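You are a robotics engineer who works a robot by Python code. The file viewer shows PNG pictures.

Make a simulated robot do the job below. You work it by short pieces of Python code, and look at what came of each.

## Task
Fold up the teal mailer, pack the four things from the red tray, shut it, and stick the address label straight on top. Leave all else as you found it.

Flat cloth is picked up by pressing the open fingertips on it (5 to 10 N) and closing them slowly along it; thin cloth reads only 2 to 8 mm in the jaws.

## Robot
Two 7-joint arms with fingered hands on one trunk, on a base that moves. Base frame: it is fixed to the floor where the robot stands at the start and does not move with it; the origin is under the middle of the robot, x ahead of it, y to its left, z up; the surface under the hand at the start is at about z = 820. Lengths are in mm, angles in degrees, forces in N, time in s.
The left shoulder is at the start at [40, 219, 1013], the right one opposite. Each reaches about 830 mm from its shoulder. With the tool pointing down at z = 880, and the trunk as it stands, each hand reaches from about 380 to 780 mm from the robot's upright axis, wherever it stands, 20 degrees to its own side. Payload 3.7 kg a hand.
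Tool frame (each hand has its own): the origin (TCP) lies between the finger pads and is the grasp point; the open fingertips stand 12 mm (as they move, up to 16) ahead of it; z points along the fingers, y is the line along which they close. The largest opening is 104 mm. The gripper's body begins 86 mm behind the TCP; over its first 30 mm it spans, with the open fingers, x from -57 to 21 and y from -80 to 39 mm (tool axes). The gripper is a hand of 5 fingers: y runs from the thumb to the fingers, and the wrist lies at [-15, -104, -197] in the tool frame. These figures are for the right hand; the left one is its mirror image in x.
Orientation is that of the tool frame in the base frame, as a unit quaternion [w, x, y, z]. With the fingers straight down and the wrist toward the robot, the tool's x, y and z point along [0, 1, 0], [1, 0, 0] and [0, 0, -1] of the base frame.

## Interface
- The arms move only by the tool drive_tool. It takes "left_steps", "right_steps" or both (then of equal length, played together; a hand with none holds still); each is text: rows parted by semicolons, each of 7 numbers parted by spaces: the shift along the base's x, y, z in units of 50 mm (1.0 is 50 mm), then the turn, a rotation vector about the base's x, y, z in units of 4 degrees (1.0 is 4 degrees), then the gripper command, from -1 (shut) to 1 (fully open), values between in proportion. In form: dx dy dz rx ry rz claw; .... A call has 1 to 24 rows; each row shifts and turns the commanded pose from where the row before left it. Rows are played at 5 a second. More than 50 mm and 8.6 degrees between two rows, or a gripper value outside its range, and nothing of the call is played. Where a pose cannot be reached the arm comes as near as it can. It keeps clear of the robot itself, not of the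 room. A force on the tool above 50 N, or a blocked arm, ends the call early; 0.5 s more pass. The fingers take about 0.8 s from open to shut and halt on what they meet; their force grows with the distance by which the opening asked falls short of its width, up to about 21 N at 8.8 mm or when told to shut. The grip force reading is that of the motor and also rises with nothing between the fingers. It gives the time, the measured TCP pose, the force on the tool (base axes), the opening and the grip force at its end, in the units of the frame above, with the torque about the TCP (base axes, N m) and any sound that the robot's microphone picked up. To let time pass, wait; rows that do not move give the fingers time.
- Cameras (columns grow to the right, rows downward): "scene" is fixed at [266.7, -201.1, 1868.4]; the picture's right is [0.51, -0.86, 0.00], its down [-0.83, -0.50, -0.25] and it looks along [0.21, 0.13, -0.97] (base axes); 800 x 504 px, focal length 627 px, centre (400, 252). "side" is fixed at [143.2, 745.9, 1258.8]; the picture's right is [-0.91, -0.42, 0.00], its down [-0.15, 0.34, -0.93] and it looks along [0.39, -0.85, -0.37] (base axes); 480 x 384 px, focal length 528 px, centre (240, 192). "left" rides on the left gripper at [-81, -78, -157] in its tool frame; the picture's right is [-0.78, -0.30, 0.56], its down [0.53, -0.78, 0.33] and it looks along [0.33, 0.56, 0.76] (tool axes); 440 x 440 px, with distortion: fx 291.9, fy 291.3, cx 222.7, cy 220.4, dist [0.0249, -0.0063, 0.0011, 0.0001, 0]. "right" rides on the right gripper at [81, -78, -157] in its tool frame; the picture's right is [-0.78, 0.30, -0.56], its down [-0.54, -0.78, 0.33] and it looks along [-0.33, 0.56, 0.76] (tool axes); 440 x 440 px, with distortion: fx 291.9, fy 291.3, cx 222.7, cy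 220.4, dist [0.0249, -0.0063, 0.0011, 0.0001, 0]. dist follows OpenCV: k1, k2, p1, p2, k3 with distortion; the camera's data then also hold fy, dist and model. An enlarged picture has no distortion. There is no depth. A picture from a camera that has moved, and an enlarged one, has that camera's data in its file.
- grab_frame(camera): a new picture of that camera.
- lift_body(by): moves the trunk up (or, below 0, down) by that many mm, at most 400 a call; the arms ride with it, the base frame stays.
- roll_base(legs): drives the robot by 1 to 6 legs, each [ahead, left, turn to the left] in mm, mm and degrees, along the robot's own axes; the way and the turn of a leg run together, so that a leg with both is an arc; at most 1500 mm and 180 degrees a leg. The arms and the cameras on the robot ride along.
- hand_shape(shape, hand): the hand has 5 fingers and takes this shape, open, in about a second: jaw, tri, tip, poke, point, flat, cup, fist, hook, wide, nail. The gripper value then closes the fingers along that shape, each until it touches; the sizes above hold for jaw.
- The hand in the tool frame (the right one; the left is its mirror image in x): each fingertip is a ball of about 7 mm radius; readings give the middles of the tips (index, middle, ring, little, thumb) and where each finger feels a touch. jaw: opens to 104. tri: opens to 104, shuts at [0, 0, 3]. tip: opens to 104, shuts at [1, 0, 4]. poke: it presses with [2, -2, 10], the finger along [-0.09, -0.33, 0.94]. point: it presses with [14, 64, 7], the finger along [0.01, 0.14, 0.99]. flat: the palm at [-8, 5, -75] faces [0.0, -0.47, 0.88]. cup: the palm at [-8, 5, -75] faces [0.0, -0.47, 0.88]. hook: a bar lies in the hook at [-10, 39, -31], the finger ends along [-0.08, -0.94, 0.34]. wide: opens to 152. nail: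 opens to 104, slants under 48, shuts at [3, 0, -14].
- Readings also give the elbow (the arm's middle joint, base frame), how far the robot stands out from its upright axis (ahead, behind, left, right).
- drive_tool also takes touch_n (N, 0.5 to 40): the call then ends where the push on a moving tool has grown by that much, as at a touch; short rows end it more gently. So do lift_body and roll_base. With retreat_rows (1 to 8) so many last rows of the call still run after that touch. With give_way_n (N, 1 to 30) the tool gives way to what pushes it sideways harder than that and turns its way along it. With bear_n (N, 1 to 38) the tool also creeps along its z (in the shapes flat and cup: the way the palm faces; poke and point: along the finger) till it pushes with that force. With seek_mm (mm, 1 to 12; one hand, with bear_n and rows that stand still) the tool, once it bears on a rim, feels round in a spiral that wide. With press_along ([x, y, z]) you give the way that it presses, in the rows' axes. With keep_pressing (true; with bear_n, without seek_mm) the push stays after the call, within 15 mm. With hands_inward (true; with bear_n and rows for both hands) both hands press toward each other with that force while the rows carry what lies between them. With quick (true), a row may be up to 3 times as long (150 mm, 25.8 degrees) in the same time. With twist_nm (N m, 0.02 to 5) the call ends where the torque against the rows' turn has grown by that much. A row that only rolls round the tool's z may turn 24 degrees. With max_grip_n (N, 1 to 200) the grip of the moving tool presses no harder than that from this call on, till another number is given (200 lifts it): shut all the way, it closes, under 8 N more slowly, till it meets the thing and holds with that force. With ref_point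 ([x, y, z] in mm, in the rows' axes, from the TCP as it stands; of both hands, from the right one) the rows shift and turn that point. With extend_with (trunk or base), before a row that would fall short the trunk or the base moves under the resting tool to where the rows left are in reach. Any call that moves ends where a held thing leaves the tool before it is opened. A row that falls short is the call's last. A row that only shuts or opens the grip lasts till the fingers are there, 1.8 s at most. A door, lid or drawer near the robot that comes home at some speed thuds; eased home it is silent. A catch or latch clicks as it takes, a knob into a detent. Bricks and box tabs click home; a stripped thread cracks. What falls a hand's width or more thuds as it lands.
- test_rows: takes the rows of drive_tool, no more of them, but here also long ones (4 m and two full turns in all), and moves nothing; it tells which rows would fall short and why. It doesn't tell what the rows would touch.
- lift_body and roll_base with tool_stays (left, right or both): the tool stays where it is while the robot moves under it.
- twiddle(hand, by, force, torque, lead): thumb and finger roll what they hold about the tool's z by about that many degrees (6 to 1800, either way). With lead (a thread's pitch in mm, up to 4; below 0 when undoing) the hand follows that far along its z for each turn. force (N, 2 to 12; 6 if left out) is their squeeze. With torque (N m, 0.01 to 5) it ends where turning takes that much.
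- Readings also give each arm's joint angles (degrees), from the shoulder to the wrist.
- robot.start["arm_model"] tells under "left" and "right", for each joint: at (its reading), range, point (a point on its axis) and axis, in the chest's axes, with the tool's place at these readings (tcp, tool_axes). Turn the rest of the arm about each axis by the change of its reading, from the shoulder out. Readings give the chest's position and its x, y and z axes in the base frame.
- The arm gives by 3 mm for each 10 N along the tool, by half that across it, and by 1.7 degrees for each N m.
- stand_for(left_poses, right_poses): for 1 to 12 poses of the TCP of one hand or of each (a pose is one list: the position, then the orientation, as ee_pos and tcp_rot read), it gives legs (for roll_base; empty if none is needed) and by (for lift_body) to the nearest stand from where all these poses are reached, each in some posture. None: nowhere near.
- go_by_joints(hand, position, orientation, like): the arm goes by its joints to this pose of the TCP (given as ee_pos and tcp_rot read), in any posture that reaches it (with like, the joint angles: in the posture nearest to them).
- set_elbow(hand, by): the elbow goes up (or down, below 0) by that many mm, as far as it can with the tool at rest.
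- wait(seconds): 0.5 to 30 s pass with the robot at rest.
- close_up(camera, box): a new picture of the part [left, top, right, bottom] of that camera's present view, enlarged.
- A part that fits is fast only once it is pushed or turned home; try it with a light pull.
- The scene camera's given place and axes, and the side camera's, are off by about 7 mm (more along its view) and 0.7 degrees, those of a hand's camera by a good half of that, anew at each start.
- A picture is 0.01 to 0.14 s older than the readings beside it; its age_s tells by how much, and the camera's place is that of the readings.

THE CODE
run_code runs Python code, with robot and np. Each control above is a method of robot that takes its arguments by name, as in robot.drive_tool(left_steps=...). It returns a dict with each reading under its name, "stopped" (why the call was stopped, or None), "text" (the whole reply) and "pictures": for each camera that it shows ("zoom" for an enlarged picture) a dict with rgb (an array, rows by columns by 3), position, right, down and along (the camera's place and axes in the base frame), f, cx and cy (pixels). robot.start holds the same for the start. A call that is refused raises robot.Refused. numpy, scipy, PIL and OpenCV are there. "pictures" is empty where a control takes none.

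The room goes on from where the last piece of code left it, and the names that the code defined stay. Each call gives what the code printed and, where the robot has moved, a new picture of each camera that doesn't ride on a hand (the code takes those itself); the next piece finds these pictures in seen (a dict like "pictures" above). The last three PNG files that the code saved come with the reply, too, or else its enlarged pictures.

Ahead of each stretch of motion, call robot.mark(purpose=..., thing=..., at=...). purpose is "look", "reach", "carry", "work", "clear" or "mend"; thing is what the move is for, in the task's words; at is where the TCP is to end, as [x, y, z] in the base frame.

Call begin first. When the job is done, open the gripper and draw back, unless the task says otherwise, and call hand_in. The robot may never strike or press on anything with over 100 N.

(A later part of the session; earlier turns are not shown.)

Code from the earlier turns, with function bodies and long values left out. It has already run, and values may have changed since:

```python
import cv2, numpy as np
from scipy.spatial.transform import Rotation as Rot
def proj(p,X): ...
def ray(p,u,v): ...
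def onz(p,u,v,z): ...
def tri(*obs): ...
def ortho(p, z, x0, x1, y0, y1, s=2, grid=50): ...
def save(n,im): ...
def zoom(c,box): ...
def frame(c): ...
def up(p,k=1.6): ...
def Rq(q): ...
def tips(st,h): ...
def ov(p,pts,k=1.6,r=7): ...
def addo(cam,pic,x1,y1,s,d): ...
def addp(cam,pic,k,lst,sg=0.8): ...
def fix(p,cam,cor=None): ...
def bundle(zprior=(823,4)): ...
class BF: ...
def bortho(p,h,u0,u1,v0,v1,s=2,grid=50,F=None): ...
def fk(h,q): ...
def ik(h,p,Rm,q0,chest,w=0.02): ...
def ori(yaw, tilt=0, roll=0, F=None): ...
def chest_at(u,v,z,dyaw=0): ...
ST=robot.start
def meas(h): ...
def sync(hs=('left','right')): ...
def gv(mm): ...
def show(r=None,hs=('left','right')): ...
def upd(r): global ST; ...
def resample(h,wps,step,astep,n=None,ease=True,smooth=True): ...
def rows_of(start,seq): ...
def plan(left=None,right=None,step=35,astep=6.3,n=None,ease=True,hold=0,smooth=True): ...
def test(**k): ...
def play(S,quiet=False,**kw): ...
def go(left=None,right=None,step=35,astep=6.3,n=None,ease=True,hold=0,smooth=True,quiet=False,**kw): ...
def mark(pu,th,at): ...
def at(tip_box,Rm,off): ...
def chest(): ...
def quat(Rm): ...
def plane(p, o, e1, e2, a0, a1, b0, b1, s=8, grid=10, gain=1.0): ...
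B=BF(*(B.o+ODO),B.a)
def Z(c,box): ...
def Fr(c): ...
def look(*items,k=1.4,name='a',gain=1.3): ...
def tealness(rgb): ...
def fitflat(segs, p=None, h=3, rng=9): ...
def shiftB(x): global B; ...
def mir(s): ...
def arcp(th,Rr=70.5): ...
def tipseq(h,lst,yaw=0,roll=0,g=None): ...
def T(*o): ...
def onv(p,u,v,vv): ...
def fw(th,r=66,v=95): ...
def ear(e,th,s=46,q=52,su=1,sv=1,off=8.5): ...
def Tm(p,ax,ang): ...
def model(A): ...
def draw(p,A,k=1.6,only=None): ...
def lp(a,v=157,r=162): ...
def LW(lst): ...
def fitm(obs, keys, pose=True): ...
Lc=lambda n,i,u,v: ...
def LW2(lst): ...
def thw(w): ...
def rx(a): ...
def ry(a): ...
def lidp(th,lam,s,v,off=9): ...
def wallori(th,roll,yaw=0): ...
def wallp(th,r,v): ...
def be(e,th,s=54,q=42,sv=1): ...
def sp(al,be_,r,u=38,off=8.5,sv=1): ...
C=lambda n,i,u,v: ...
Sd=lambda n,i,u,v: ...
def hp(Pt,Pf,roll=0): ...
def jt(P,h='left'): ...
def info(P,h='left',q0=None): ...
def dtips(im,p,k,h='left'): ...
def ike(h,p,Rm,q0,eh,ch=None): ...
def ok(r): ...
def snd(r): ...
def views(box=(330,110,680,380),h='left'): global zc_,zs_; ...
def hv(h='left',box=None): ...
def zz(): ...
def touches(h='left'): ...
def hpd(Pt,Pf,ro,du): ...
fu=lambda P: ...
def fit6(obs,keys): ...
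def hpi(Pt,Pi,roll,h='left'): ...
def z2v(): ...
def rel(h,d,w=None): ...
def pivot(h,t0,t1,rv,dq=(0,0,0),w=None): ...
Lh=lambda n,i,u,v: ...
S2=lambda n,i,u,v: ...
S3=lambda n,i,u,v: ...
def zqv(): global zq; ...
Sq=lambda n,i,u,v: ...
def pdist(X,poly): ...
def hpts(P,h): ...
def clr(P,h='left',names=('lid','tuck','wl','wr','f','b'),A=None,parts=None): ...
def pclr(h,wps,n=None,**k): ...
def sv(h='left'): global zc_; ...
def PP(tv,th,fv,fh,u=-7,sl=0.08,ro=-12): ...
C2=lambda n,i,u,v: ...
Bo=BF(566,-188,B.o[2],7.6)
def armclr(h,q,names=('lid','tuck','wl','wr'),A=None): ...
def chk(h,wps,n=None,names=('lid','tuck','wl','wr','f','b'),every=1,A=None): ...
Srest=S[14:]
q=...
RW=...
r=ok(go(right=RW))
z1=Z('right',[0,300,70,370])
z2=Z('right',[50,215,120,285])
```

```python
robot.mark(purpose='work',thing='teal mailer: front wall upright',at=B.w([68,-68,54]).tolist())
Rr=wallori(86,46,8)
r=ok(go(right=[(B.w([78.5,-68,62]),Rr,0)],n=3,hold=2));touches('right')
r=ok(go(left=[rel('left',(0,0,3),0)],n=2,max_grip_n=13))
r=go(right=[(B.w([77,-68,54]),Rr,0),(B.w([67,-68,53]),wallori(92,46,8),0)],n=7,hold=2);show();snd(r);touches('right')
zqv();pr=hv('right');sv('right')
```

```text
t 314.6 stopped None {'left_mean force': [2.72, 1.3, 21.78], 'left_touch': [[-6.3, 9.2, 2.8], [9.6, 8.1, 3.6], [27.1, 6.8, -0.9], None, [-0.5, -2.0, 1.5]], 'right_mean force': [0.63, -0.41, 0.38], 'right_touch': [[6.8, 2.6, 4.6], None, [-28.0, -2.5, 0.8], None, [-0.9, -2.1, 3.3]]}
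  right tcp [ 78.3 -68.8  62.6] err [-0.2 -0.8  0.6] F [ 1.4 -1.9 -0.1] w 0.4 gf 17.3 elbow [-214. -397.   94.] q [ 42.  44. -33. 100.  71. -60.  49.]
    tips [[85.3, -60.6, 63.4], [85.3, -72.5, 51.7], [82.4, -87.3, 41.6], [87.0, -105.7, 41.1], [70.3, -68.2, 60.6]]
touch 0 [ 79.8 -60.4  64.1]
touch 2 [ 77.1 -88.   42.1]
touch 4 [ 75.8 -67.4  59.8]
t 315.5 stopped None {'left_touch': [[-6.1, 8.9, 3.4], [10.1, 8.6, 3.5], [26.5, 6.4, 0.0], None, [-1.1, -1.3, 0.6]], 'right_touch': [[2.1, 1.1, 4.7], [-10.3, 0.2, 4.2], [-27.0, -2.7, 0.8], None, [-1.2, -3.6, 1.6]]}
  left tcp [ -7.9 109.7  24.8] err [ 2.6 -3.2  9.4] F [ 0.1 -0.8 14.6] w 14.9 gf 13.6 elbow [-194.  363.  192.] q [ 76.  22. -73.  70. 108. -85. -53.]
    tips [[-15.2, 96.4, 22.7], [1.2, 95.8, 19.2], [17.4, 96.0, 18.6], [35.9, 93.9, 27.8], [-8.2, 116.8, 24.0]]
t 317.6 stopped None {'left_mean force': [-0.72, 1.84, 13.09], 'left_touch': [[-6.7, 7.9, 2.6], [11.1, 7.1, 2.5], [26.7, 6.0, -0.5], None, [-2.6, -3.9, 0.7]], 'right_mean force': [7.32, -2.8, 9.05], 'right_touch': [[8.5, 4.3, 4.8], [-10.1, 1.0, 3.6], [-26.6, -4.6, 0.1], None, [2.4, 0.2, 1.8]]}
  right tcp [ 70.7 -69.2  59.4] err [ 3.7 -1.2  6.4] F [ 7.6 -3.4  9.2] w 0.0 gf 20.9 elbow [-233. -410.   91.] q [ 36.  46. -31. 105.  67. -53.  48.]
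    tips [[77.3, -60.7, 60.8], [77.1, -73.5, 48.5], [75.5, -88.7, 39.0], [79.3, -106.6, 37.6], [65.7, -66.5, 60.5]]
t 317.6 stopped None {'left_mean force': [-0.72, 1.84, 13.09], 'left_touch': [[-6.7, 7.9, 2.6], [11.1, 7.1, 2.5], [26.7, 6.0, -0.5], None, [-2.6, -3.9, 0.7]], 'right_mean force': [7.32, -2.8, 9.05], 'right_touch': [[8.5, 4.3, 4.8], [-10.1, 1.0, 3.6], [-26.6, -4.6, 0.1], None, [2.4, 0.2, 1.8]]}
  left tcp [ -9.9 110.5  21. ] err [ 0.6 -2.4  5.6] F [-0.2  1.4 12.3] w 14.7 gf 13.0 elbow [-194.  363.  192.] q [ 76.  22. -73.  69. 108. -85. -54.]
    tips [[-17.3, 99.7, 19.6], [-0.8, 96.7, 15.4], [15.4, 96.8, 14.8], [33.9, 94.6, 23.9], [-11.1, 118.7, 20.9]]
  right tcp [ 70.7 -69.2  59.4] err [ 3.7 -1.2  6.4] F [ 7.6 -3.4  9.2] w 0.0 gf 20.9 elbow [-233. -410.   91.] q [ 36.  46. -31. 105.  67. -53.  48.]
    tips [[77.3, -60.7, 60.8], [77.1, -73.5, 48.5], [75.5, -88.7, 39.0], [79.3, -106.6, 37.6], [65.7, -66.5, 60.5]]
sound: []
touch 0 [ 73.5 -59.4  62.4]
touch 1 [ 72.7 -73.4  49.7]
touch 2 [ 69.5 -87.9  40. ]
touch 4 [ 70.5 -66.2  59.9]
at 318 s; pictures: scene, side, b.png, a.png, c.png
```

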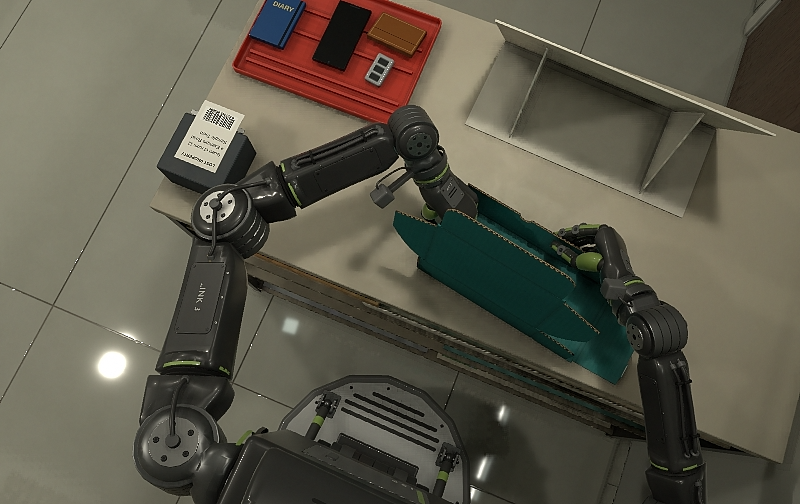

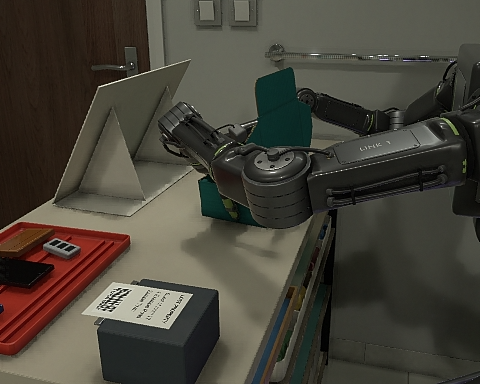

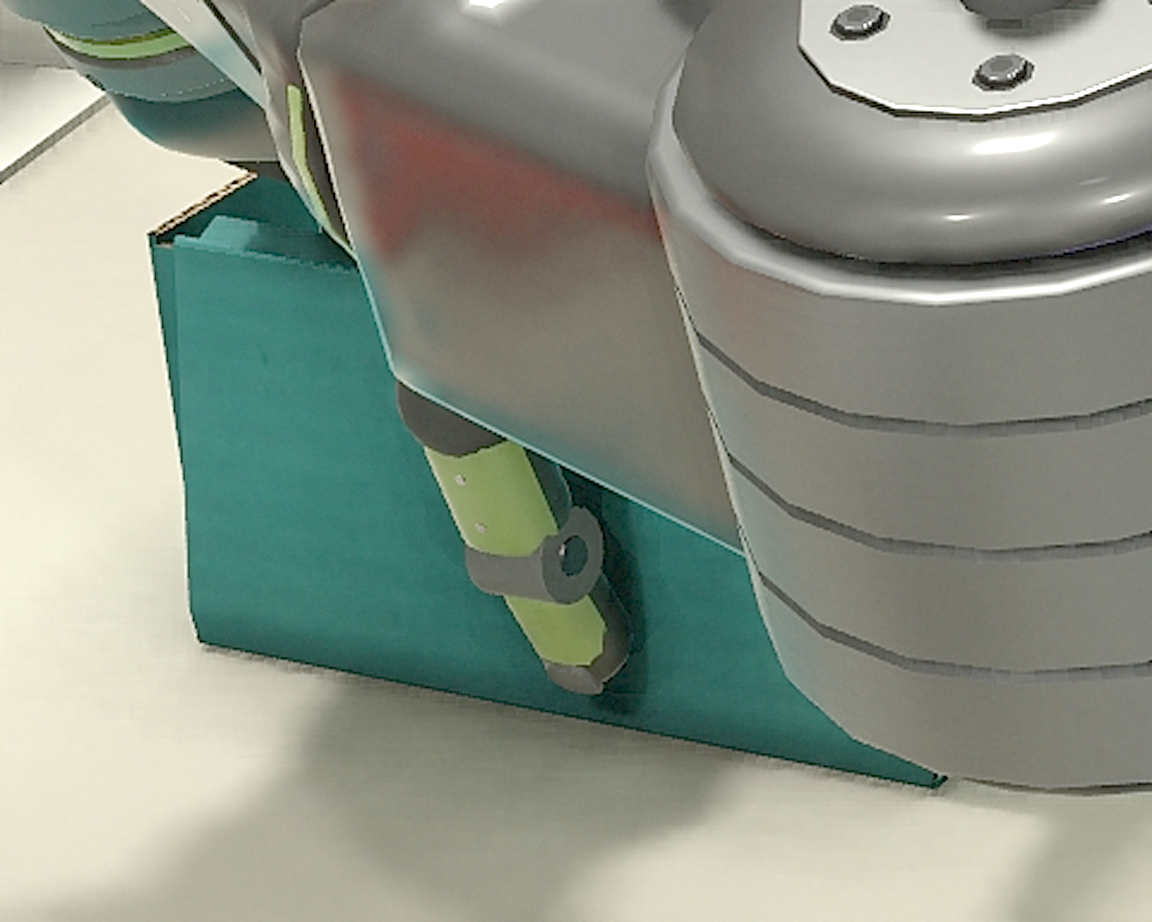

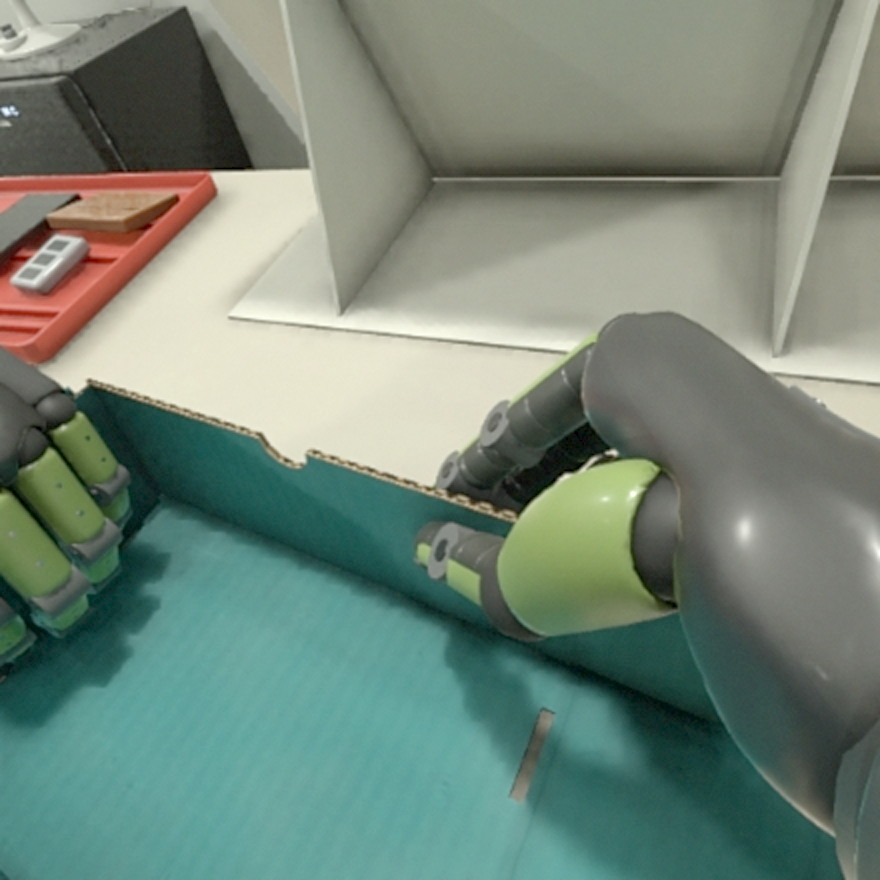

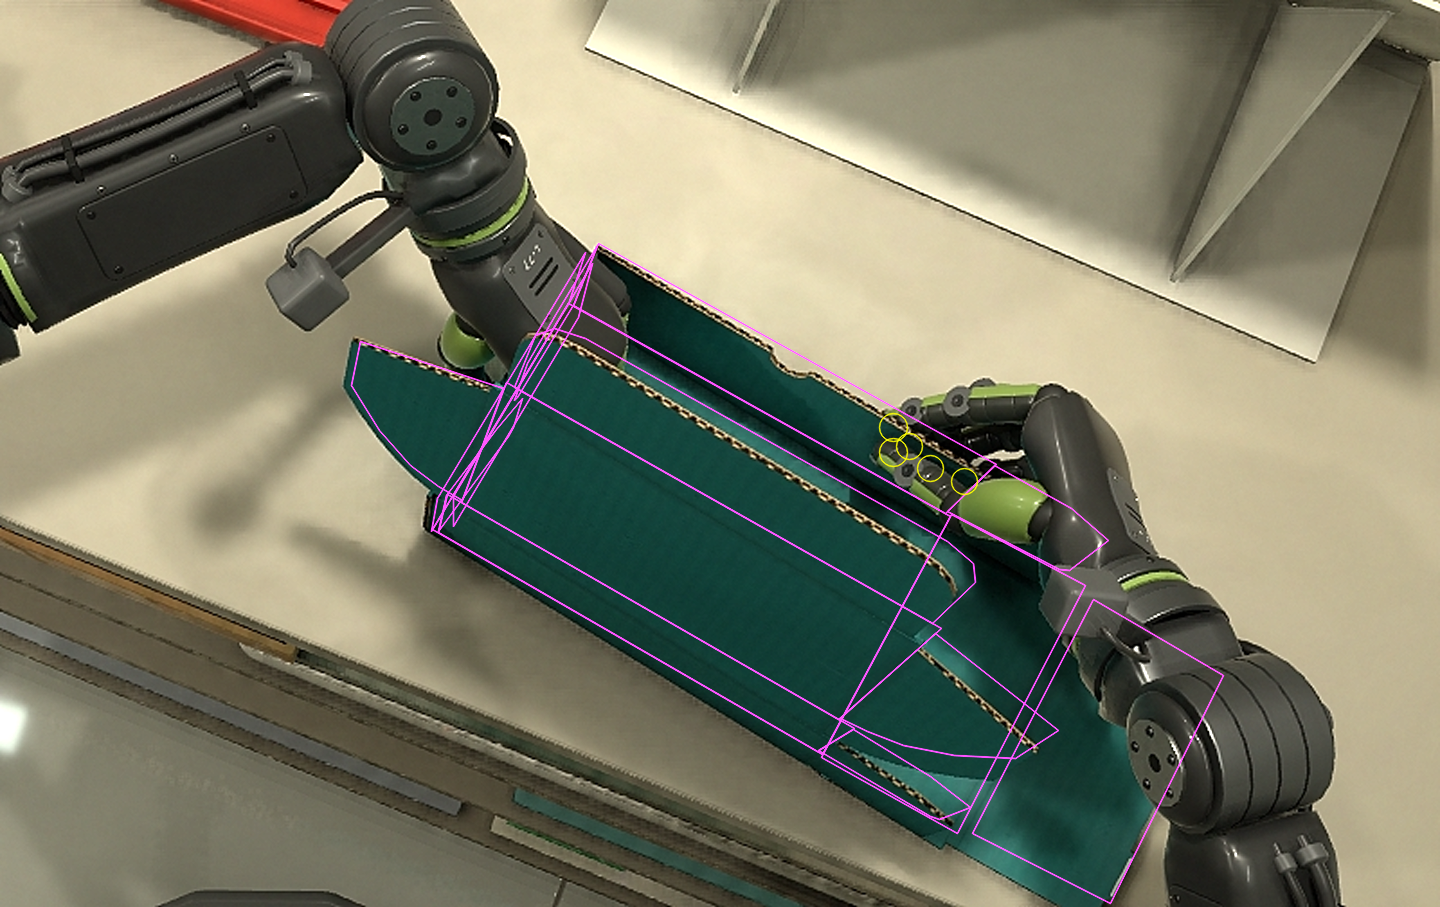

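```python
fitm([Sq('ol',0,198,638),Sq('ol',3,940,778),Sq('ol',1,177,239),Sq('f',1,151,234),C('or',2,944,848),C('f',1,596,247),C('br',3,951,823),C('wl',5,354,339),C('wr',5,1036,748),C('b',2,840,746)],['f','b','lid'])
show()
def palmgap(p,Rm,h='left'):
    s=1 if h=='left' else -1;o=[]
    for x in(-10,20,45):
        us=np.linspace(-69,69,139);X=(B.w(np.c_[us,np.full(139,s*106.),np.full(139,80.)])-p)@Rm;i=abs(X[:,0]-s*x).argmin()
        o.append((int(us[i]),X[i,1:].round(0).tolist(),round(float((X[i]-[0,5,-75])@[0,-.47,.88]),1)))
    return o
p,Rm=meas('left');print(palmgap(p,Rm))
for tl,ro in((10,0),(15,0),(15,5),(20,0),(20,5),(25,0)):
    R2=Rot.from_rotvec(np.radians(B.R@np.array([-tl,ro,0.]))).as_matrix()@Rm
    print(tl,ro,palmgap(p,R2),jt((p,R2,8)).round(0)[:,2])
```

```text
shift [-5.3  1.1 -1.5] {'f': 83.3, 'b': 90.3, 'lid': 10.3} res [-0.8, -0.2, 0.0, 1.3, 0.1, 0.4, -0.2, -0.1, -1.2, -0.2, 0.5, 0.5, 0.8, 1.0, -0.1, 0.5, 2.3, -0.1, -1.1, -0.9]
t 317.6 stopped None {'left_mean force': [-0.72, 1.84, 13.09], 'left_touch': [[-6.7, 7.9, 2.6], [11.1, 7.1, 2.5], [26.7, 6.0, -0.5], None, [-2.6, -3.9, 0.7]], 'right_mean force': [7.32, -2.8, 9.05], 'right_touch': [[8.5, 4.3, 4.8], [-10.1, 1.0, 3.6], [-26.6, -4.6, 0.1], None, [2.4, 0.2, 1.8]]}
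  left tcp [ -7.6 109.2  21. ] err [ 0.7 -2.4  5.6] F [-0.2  1.4 12.3] w 14.7 gf 13.0 elbow [-198.  357.  192.] q [ 76.  22. -73.  69. 108. -85. -54.]
    tips [[-14.6, 98.2, 19.6], [2.0, 95.6, 15.4], [18.1, 96.1, 14.8], [36.7, 94.5, 23.9], [-9.0, 117.4, 20.9]]
  right tcp [ 77.8 -68.3  59.4] err [ 3.7 -1.1  6.4] F [ 7.7 -3.2  9.2] w 0.0 gf 20.9 elbow [-217. -417.   91.] q [ 36.  46. -31. 105.  67. -53.  48.]
    tips [[84.2, -59.6, 60.8], [84.3, -72.4, 48.5], [83.1, -87.7, 39.0], [87.4, -105.5, 37.6], [72.7, -65.7, 60.5]]
[(-6, [1.0, -58.0], 16.7), (25, [-1.0, -64.0], 12.0), (50, [-2.0, -69.0], 8.2)]
10 0 [(-7, [11.0, -57.0], 12.9), (24, [10.0, -63.0], 8.2), (50, [8.0, -68.0], 4.2)] [ 20.  17.  17.  29.  17. 196. 178.]
15 0 [(-7, [16.0, -56.0], 11.5), (24, [15.0, -62.0], 6.8), (49, [13.0, -67.0], 3.0)] [ 21.  18.  19.  30.  16. 184. 169.]
15 5 [(-2, [16.0, -56.0], 11.3), (29, [15.0, -65.0], 4.2), (56, [14.0, -73.0], -2.0)] [ 22.  17.  16.  26.  16. 178. 172.]
20 0 [(-8, [21.0, -54.0], 10.7), (23, [20.0, -60.0], 6.0), (49, [18.0, -66.0], 2.1)] [ 22.  19.  20.  31.  15. 171. 158.]
20 5 [(-3, [21.0, -54.0], 10.6), (29, [20.0, -63.0], 3.2), (55, [19.0, -71.0], -2.8)] [ 23.  18.  18.  27.  15. 165. 161.]
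25 0 [(-8, [26.0, -52.0], 10.2), (22, [24.0, -58.0], 5.7), (48, [23.0, -63.0], 1.7)] [ 23.  20.  21.  32.  14. 157. 147.]
at 318 s; pictures: none, as the robot has not moved
```

```python
P1=pivot('left',(0,0,3),(0,0,3),(-15,5,0),(-1,-2,-1),0)
P2=(P1[0]+B.R@np.array([0,0,-14]),P1[1],0)
robot.mark(purpose='work',thing='teal mailer: press top of left side wall down',at=P2[0].tolist())
S=plan(left=[P1],n=6,ease=False)['left'];S+=[(P1[0]+(P2[0]-P1[0])*min(1,i/5),P1[1],-1) for i in range(1,8)]
r=play({'left':S});show(hs=('right',));snd(r);touches();print(palmgap(*meas('left')),r['left_torque'],r['text'][-200:])
zqv();pr=hv('right');sv('right')
```

```text
t 320.3 stopped None {'left_mean force': [-1.82, 3.72, 29.29], 'left_touch': [[-7.1, 8.0, 2.3], [10.7, 6.2, 1.9], [26.9, 5.4, -0.8], [48.4, 15.2, -73.6], [-2.7, -3.7, 1.7]], 'right_mean force': [7.42, -3.09, 8.67], 'right_touch': [[6.7, 3.2, 4.7], [-9.4, -0.7, 4.1], [-26.4, -4.2, -0.2], None, [0.4, -0.5, 1.6]]}
  left tcp [ -6.4 109.4  18.1] err [ 2.6 -0.9 17.8] F [-4.   4.1 29.1] w 14.4 gf 12.8 elbow [-207.  356.  164.] q [ 69.  22. -66.  61. 117. -87. -65.]
    tips [[-15.1, 97.0, 19.8], [3.1, 95.6, 15.2], [20.1, 95.3, 13.6], [37.7, 94.7, 22.4], [-9.8, 117.1, 16.5]]
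t 320.3 stopped None {'left_mean force': [-1.82, 3.72, 29.29], 'left_touch': [[-7.1, 8.0, 2.3], [10.7, 6.2, 1.9], [26.9, 5.4, -0.8], [48.4, 15.2, -73.6], [-2.7, -3.7, 1.7]], 'right_mean force': [7.42, -3.09, 8.67], 'right_touch': [[6.7, 3.2, 4.7], [-9.4, -0.7, 4.1], [-26.4, -4.2, -0.2], None, [0.4, -0.5, 1.6]]}
  right tcp [ 75.6 -68.4  59.7] err [ 1.5 -1.2  6.7] F [ 7.2 -2.5  8.7] w 0.0 gf 21.2 elbow [-218. -417.   89.] q [ 36.  46. -31. 105.  67. -53.  48.]
    tips [[81.7, -59.7, 60.8], [80.9, -72.7, 49.7], [80.9, -87.8, 39.3], [85.2, -105.6, 37.9], [69.0, -66.7, 60.1]]
sound: []
touch 0 [-14.3 102.   19.3]
touch 1 [  3.1 101.8  15.2]
touch 2 [ 19.5 101.2  13.8]
touch 3 [ 58.  103.3  79.9]
touch 4 [ -9.2 113.   16.3]
[(-2, [17.0, -59.0], 8.6), (29, [15.0, -67.0], 2.6), (55, [13.0, -74.0], -2.4)] [0.36, -1.05, -0.47] 75.1, -231.4, 7.4]
stands out: [633.0, 391.0, 399.0, 520.0]
chest position: [74.1, -232.0, 1080.7]
chest axes: [[0.9915, 0.13, 0.001], [-0.13, 0.9915, 0.0008], [-0.0009, -0.0009, 1.0]]
stops so far: 1
at 320 s; pictures: scene, side, b.png, a.png, c.png
```

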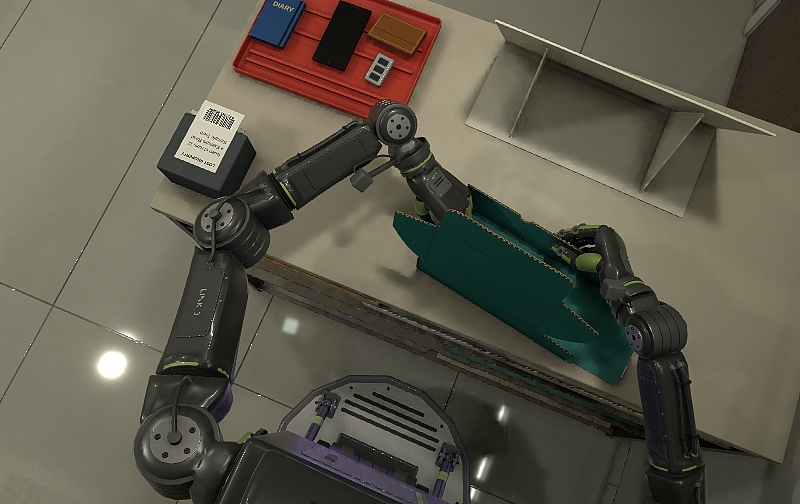

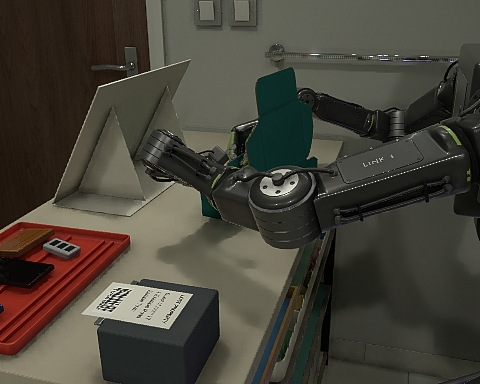

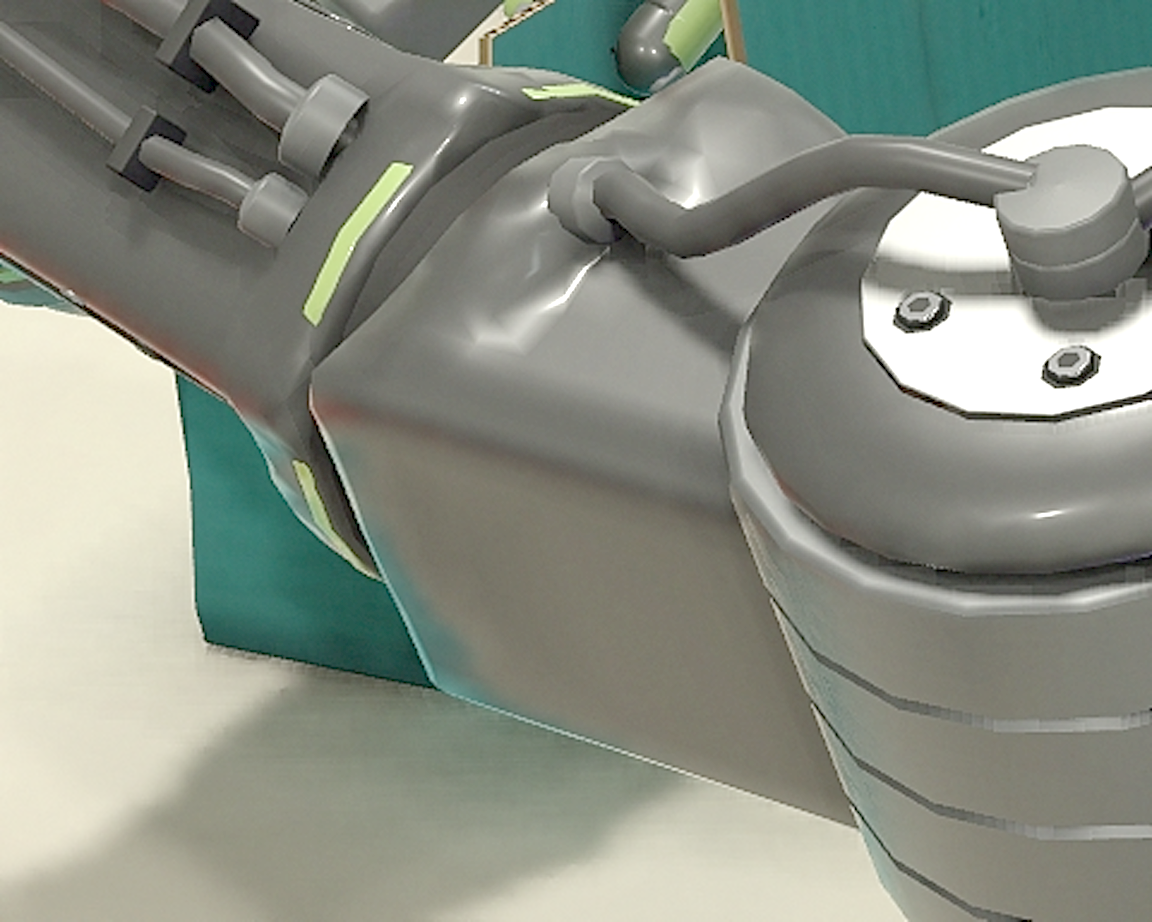

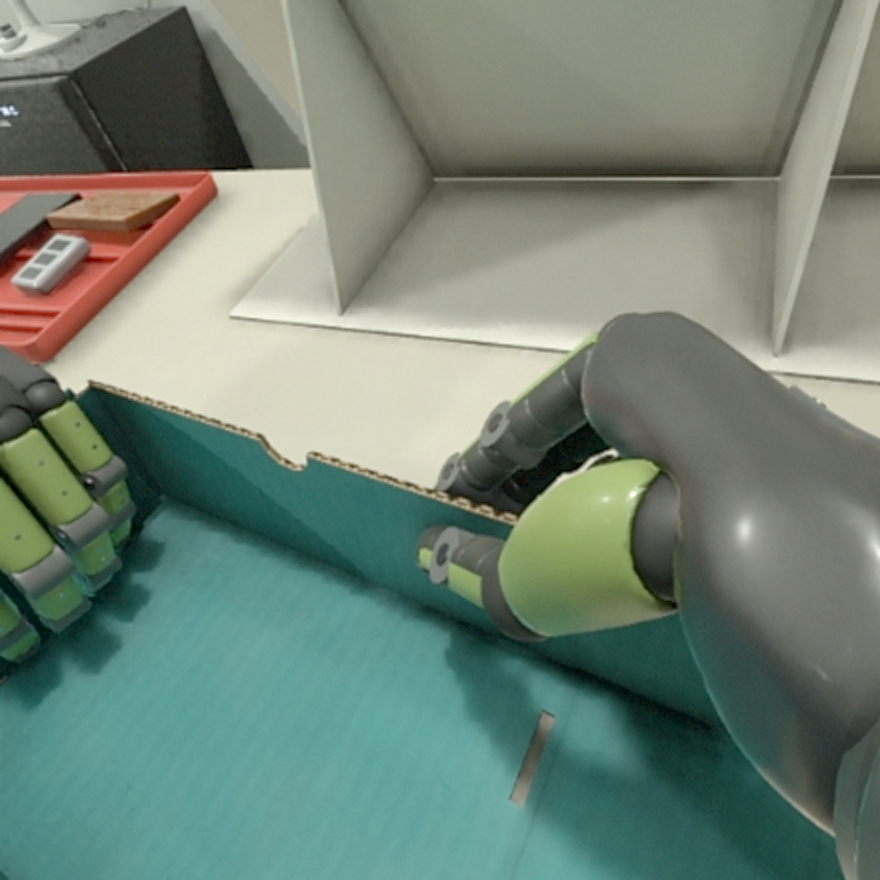

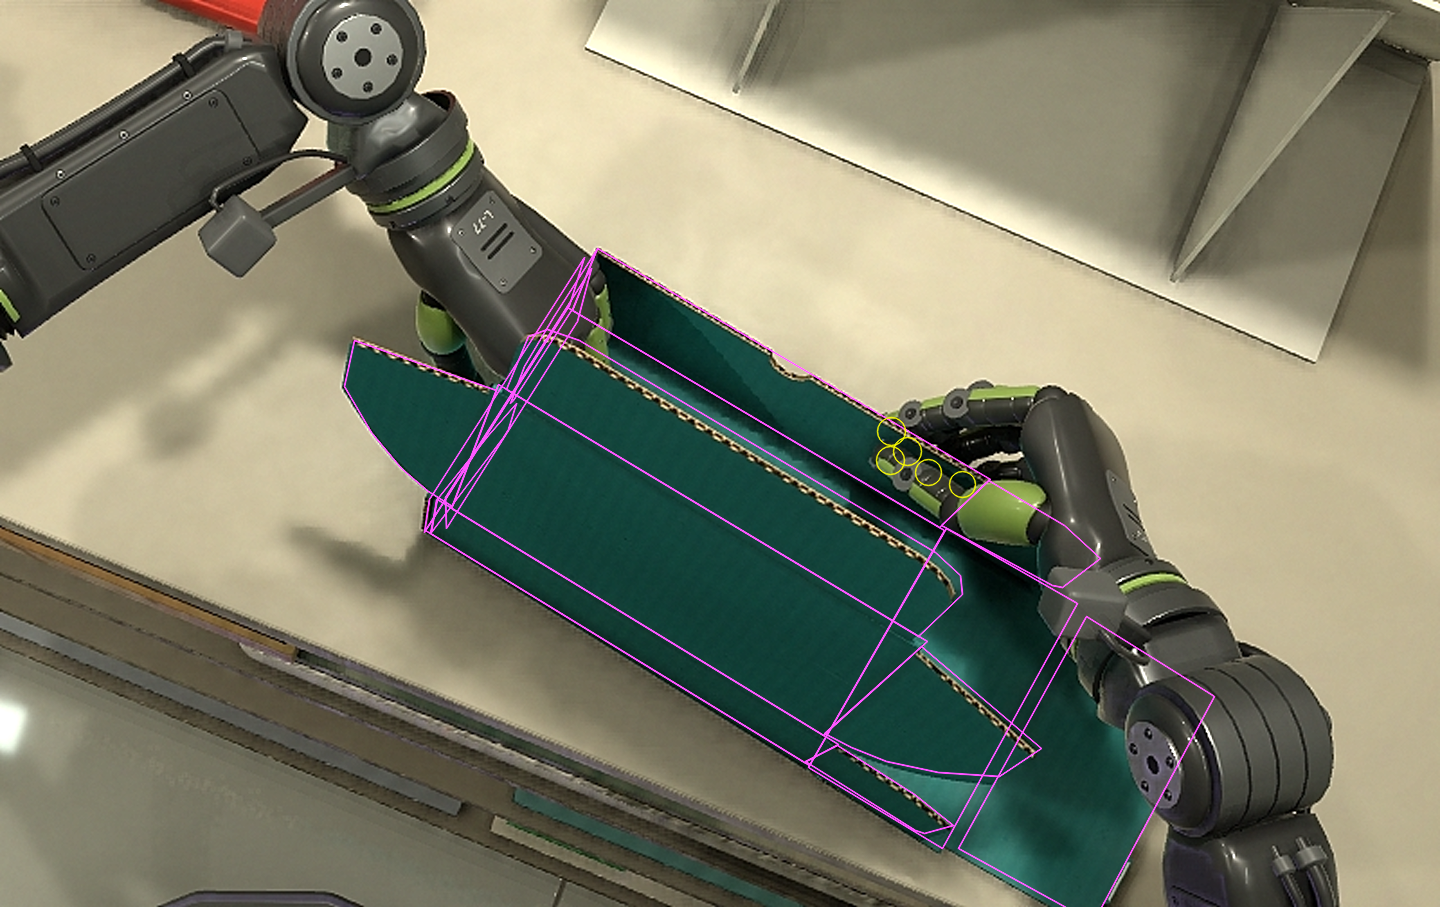

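```python
for rv in((0,-12,0),(0,-16,6),(0,-18,10)):
    P=pivot('right',(0,0,3),(0,0,3),rv,(-4,0,-5),0)
    q,e_,pts=ik('right',P[0],P[1],np.array(ST['right_joint angles']),chest())
    print(rv,jt(P,'right').round(0).astype(int).tolist(),clr(P,'right',names=('lid','tuck','wr','fr','br')),armclr('right',q),q.round(0),e_)
```

```text
(0, -12, 0) [[75, -59, 51], [80, -71, 39], [85, -85, 31], [88, -106, 31], [63, -67, 45], [-36, -235, 151], [-36, -137, 194]] [(-12, 'cam', 'wr'), (-1, 'strut', 'wr'), (0, 'palm', 'fr')] ((25, 'wr'), [-332, -422, 73]) [ 28.  47. -29. 110.  58. -42.  45.] 0.003752628283470165
(0, -16, 6) [[74, -59, 52], [81, -70, 40], [88, -83, 33], [93, -104, 33], [63, -67, 44], [-25, -244, 146], [-38, -147, 187]] [(-13, 'cam', 'wr'), (-2, 'palm', 'fr'), (9, 'strut', 'wr')] ((38, 'wr'), [-331, -426, 78]) [ 30.  48. -31. 107.  69. -39.  31.] 0.006634997245822184
(0, -18, 10) [[73, -59, 52], [81, -69, 41], [90, -82, 34], [96, -102, 34], [64, -68, 44], [-16, -250, 144], [-38, -153, 184]] [(-12, 'cam', 'wr'), (-2, 'palm', 'fr'), (14, 'fing', 'fr')] ((47, 'wr'), [-328, -422, 76]) [ 30.  47. -29. 105.  76. -40.  21.] 0.011514818253649266
at 320 s; pictures: none, as the robot has not moved
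```

```python
r=ok(go(left=[rel('left',(0,0,0),0)],n=1,hold=1,max_grip_n=200,quiet=True))
P1=pivot('left',(0,0,3),(0,0,3),(0,2.5,0),(0,0,-8.5),0)
r=go(left=[P1],n=5,hold=2);show(hs=('right',));snd(r);touches();print(r['left_torque'],r['text'][-200:])
z1=Z('right',[0,300,70,370]);z2=Z('right',[35,185,120,285])
save('a',np.clip(255*(np.hstack([up(z1,1.7),up(z2,1.7)])/255.)**.5*1.4,0,255))
```

```text
t 322.6 stopped None {'left_mean force': [-7.21, 6.37, 45.59], 'left_touch': [[-6.6, 7.6, 1.6], [10.3, 5.7, 1.1], [29.3, 7.1, 3.8], [48.3, 14.3, -74.7], [-4.4, -4.3, 1.9]], 'right_mean force': [9.53, -2.84, 6.25], 'right_touch': [[6.7, 4.0, 4.9], [-10.1, -0.6, 4.1], [-26.4, -3.9, 0.1], None, [-0.2, -1.3, 2.4]]}
  left tcp [ -6.9 109.3  17.6] err [ 2.  -1.1 25.8] F [-7.7  6.2 45.1] w 13.5 gf 21.4 elbow [-204.  353.  166.] q [ 69.  22. -66.  60. 117. -88. -66.]
    tips [[-13.3, 97.9, 18.4], [2.4, 96.7, 15.6], [19.0, 96.8, 14.1], [37.2, 95.6, 21.3], [-10.2, 117.0, 15.9]]
t 322.6 stopped None {'left_mean force': [-7.21, 6.37, 45.59], 'left_touch': [[-6.6, 7.6, 1.6], [10.3, 5.7, 1.1], [29.3, 7.1, 3.8], [48.3, 14.3, -74.7], [-4.4, -4.3, 1.9]], 'right_mean force': [9.53, -2.84, 6.25], 'right_touch': [[6.7, 4.0, 4.9], [-10.1, -0.6, 4.1], [-26.4, -3.9, 0.1], None, [-0.2, -1.3, 2.4]]}
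  right tcp [ 75.1 -69.3  59.2] err [ 1.1 -2.1  6.2] F [ 8.8 -2.   5.9] w 0.0 gf 21.1 elbow [-220. -417.   86.] q [ 36.  46. -31. 105.  67. -53.  48.]
    tips [[81.1, -59.4, 60.2], [80.4, -73.7, 49.3], [79.3, -87.3, 39.6], [84.5, -106.6, 37.6], [68.5, -67.6, 59.6]]
sound: []
touch 0 [-14.2 102.4  19.3]
touch 1 [  2.4 102.2  15.4]
touch 2 [19.9 97.9  8.7]
touch 3 [ 57.8 104.3  80.2]
touch 4 [-11.3 113.7  15.9]
[0.24, -2.02, -0.63] , -231.4, 7.4]
stands out: [634.0, 392.0, 395.0, 519.0]
chest position: [72.1, -232.8, 1080.8]
chest axes: [[0.9915, 0.1301, 0.003], [-0.1301, 0.9915, 0.0005], [-0.0029, -0.0009, 1.0]]
stops so far: 1
at 323 s; pictures: scene, side, a.png
```

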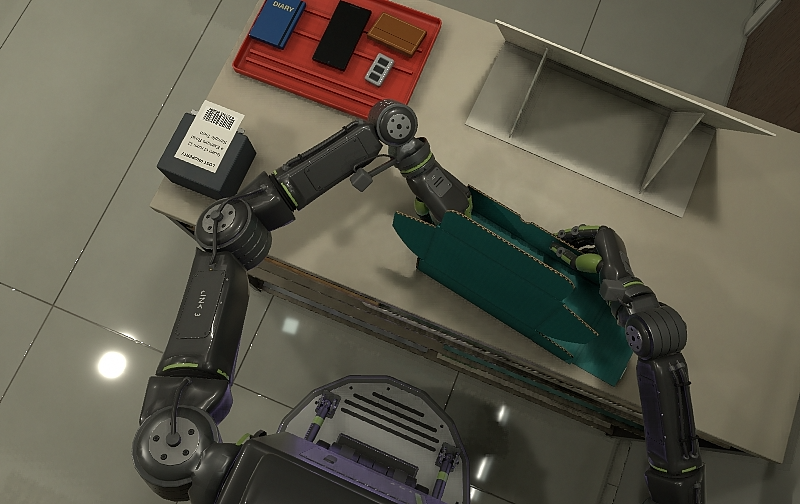

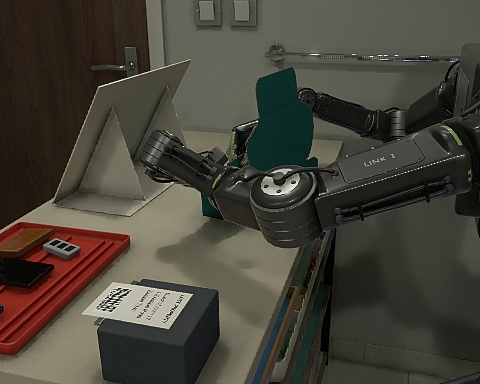

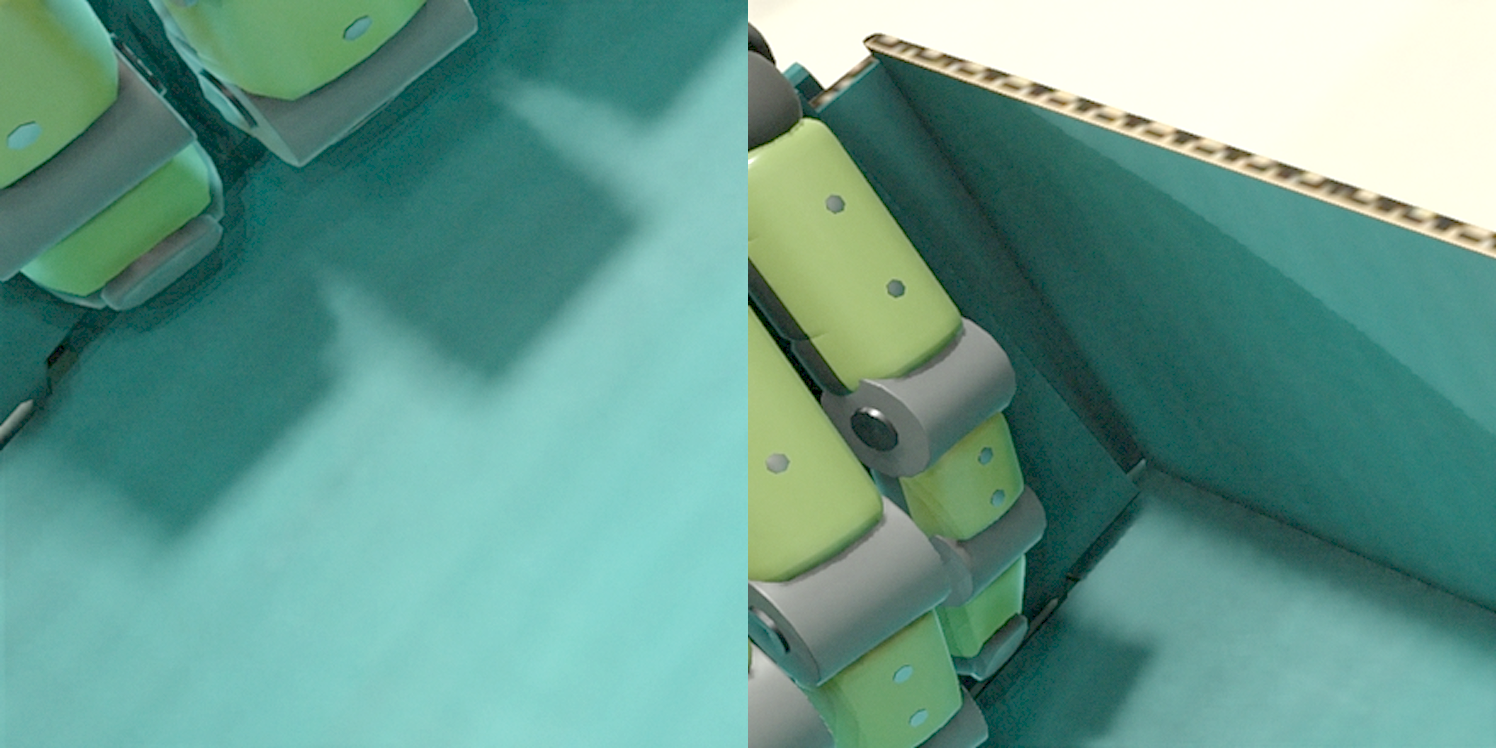

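```python
def atI(idx,Rm,w,h='right'):
    s=1 if h=='right' else -1
    return (B.w(idx)-Rm@np.array([6*s,w/2+7,3.5]),Rm,w)
Rr=wallori(90,46,20)
RW=[atI((90,-55,63),wallori(91,46,12),16),atI((93,-40,68),Rr,18),atI((88,-28,69),Rr,18),atI((68,-28,69),Rr,18)]
chk('right',RW,names=('lid','tuck','wr','fr','br'))
robot.mark(purpose='mend',thing='teal mailer: front wall upright',at=RW[-1][0].tolist())
r=ok(go(left=[rel('left',(0,0,9),0)],n=3,max_grip_n=8))
r=go(right=RW,n=12,hold=2);show(hs=('left',));snd(r);touches();touches('right');print(r['left_torque'],r['text'][-200:])
zqv();pr=hv('right');sv('right')
```

```text
0 [ 77. -65.  61.] [(8, 'palm', 'fr'), (17, 'fing', 'fr')] ((42, 'wr'), [-297, -413, 91]) [39, 44, -32, 102, 71, -55, 45] e0
1 [ 80. -58.  65.] [(16, 'palm', 'fr'), (19, 'thumb', 'fr')] ((53, 'wr'), [-282, -404, 94]) [42, 42, -32, 97, 77, -58, 37] e0
2 [ 76. -40.  67.] [(18, 'palm', 'fr'), (25, 'wrist', 'fr')] ((45, 'wr'), [-270, -393, 94]) [44, 40, -34, 96, 78, -60, 35] e0
3 [ 55. -40.  67.] [(11, 'palm', 'fr'), (22, 'cam', 'tuck')] ((33, 'wr'), [-283, -402, 91]) [41, 42, -33, 101, 76, -59, 39] e0
t 323.7 stopped None {'left_touch': [[-6.9, 7.0, 2.2], None, [26.3, 4.1, -0.8], [48.3, 15.4, -74.7], [-3.1, -5.3, 3.2]], 'right_touch': [[6.6, 3.4, 5.1], [-10.3, -0.9, 3.5], [-26.5, -4.8, 0.3], None, [0.0, -1.3, 2.4]]}
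  left tcp [ -6.5 109.   18. ] err [ 2.3 -1.3 17.2] F [-6.9  4.4 29.4] w 14.0 gf 8.5 elbow [-206.  356.  167.] q [ 70.  22. -68.  61. 118. -87. -65.]
    tips [[-14.2, 96.8, 19.1], [3.0, 94.6, 15.1], [19.2, 96.8, 14.8], [37.6, 95.8, 21.3], [-9.4, 118.7, 15.1]]
t 327.0 stopped None {'left_mean force': [-8.63, 7.82, 30.89], 'left_touch': [[-6.3, 4.7, 2.2], None, [31.3, 6.9, 6.6], [49.6, 14.6, -74.8], [-2.6, -7.1, 3.9]], 'right_mean force': [9.34, -2.44, 0.34], 'right_touch': [[8.2, 16.1, 4.6], [-9.0, 9.9, 4.4], None, None, None]}
  right tcp [ 59.3 -40.3  69.9] err [ 4.  -0.5  2.8] F [10.1 -0.9  0.3] w 18.4 gf 0.1 elbow [-198. -396.   92.] q [ 42.  42. -33. 102.  76. -59.  40.]
    tips [[75.4, -27.3, 71.0], [76.0, -40.0, 58.9], [81.1, -52.0, 51.0], [88.9, -70.7, 47.8], [42.2, -43.6, 68.1]]
t 327.0 stopped None {'left_mean force': [-8.63, 7.82, 30.89], 'left_touch': [[-6.3, 4.7, 2.2], None, [31.3, 6.9, 6.6], [49.6, 14.6, -74.8], [-2.6, -7.1, 3.9]], 'right_mean force': [9.34, -2.44, 0.34], 'right_touch': [[8.2, 16.1, 4.6], [-9.0, 9.9, 4.4], None, None, None]}
  left tcp [ -6.2 109.8  17.5] err [ 2.7 -0.5 16.7] F [-9.5  6.5 30.9] w 14.8 gf 7.9 elbow [-208.  356.  168.] q [ 70.  22. -68.  61. 118. -87. -65.]
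    tips [[-13.9, 100.5, 17.6], [3.4, 95.4, 14.6], [20.9, 96.7, 13.9], [37.2, 96.5, 21.0], [-9.2, 121.6, 13.3]]
sound: []
touch 0 [-13.1 105.5  18. ]
touch 2 [21.8 98.1  5.2]
touch 3 [ 60.3 105.   79.3]
touch 4 [ -9.3 116.2  12.8]
touch 0 [ 71.5 -26.4  72.6]
touch 1 [ 69.7 -39.9  60.4]
[0.12, -1.99, -0.29] .1, -231.4, 7.4]
stands out: [635.0, 391.0, 399.0, 504.0]
chest position: [75.1, -231.2, 1080.9]
chest axes: [[0.9915, 0.1302, 0.0009], [-0.1302, 0.9915, -0.0001], [-0.0009, 0.0, 1.0]]
stops so far: 1
at 327 s; pictures: scene, side, b.png, a.png, c.png
```

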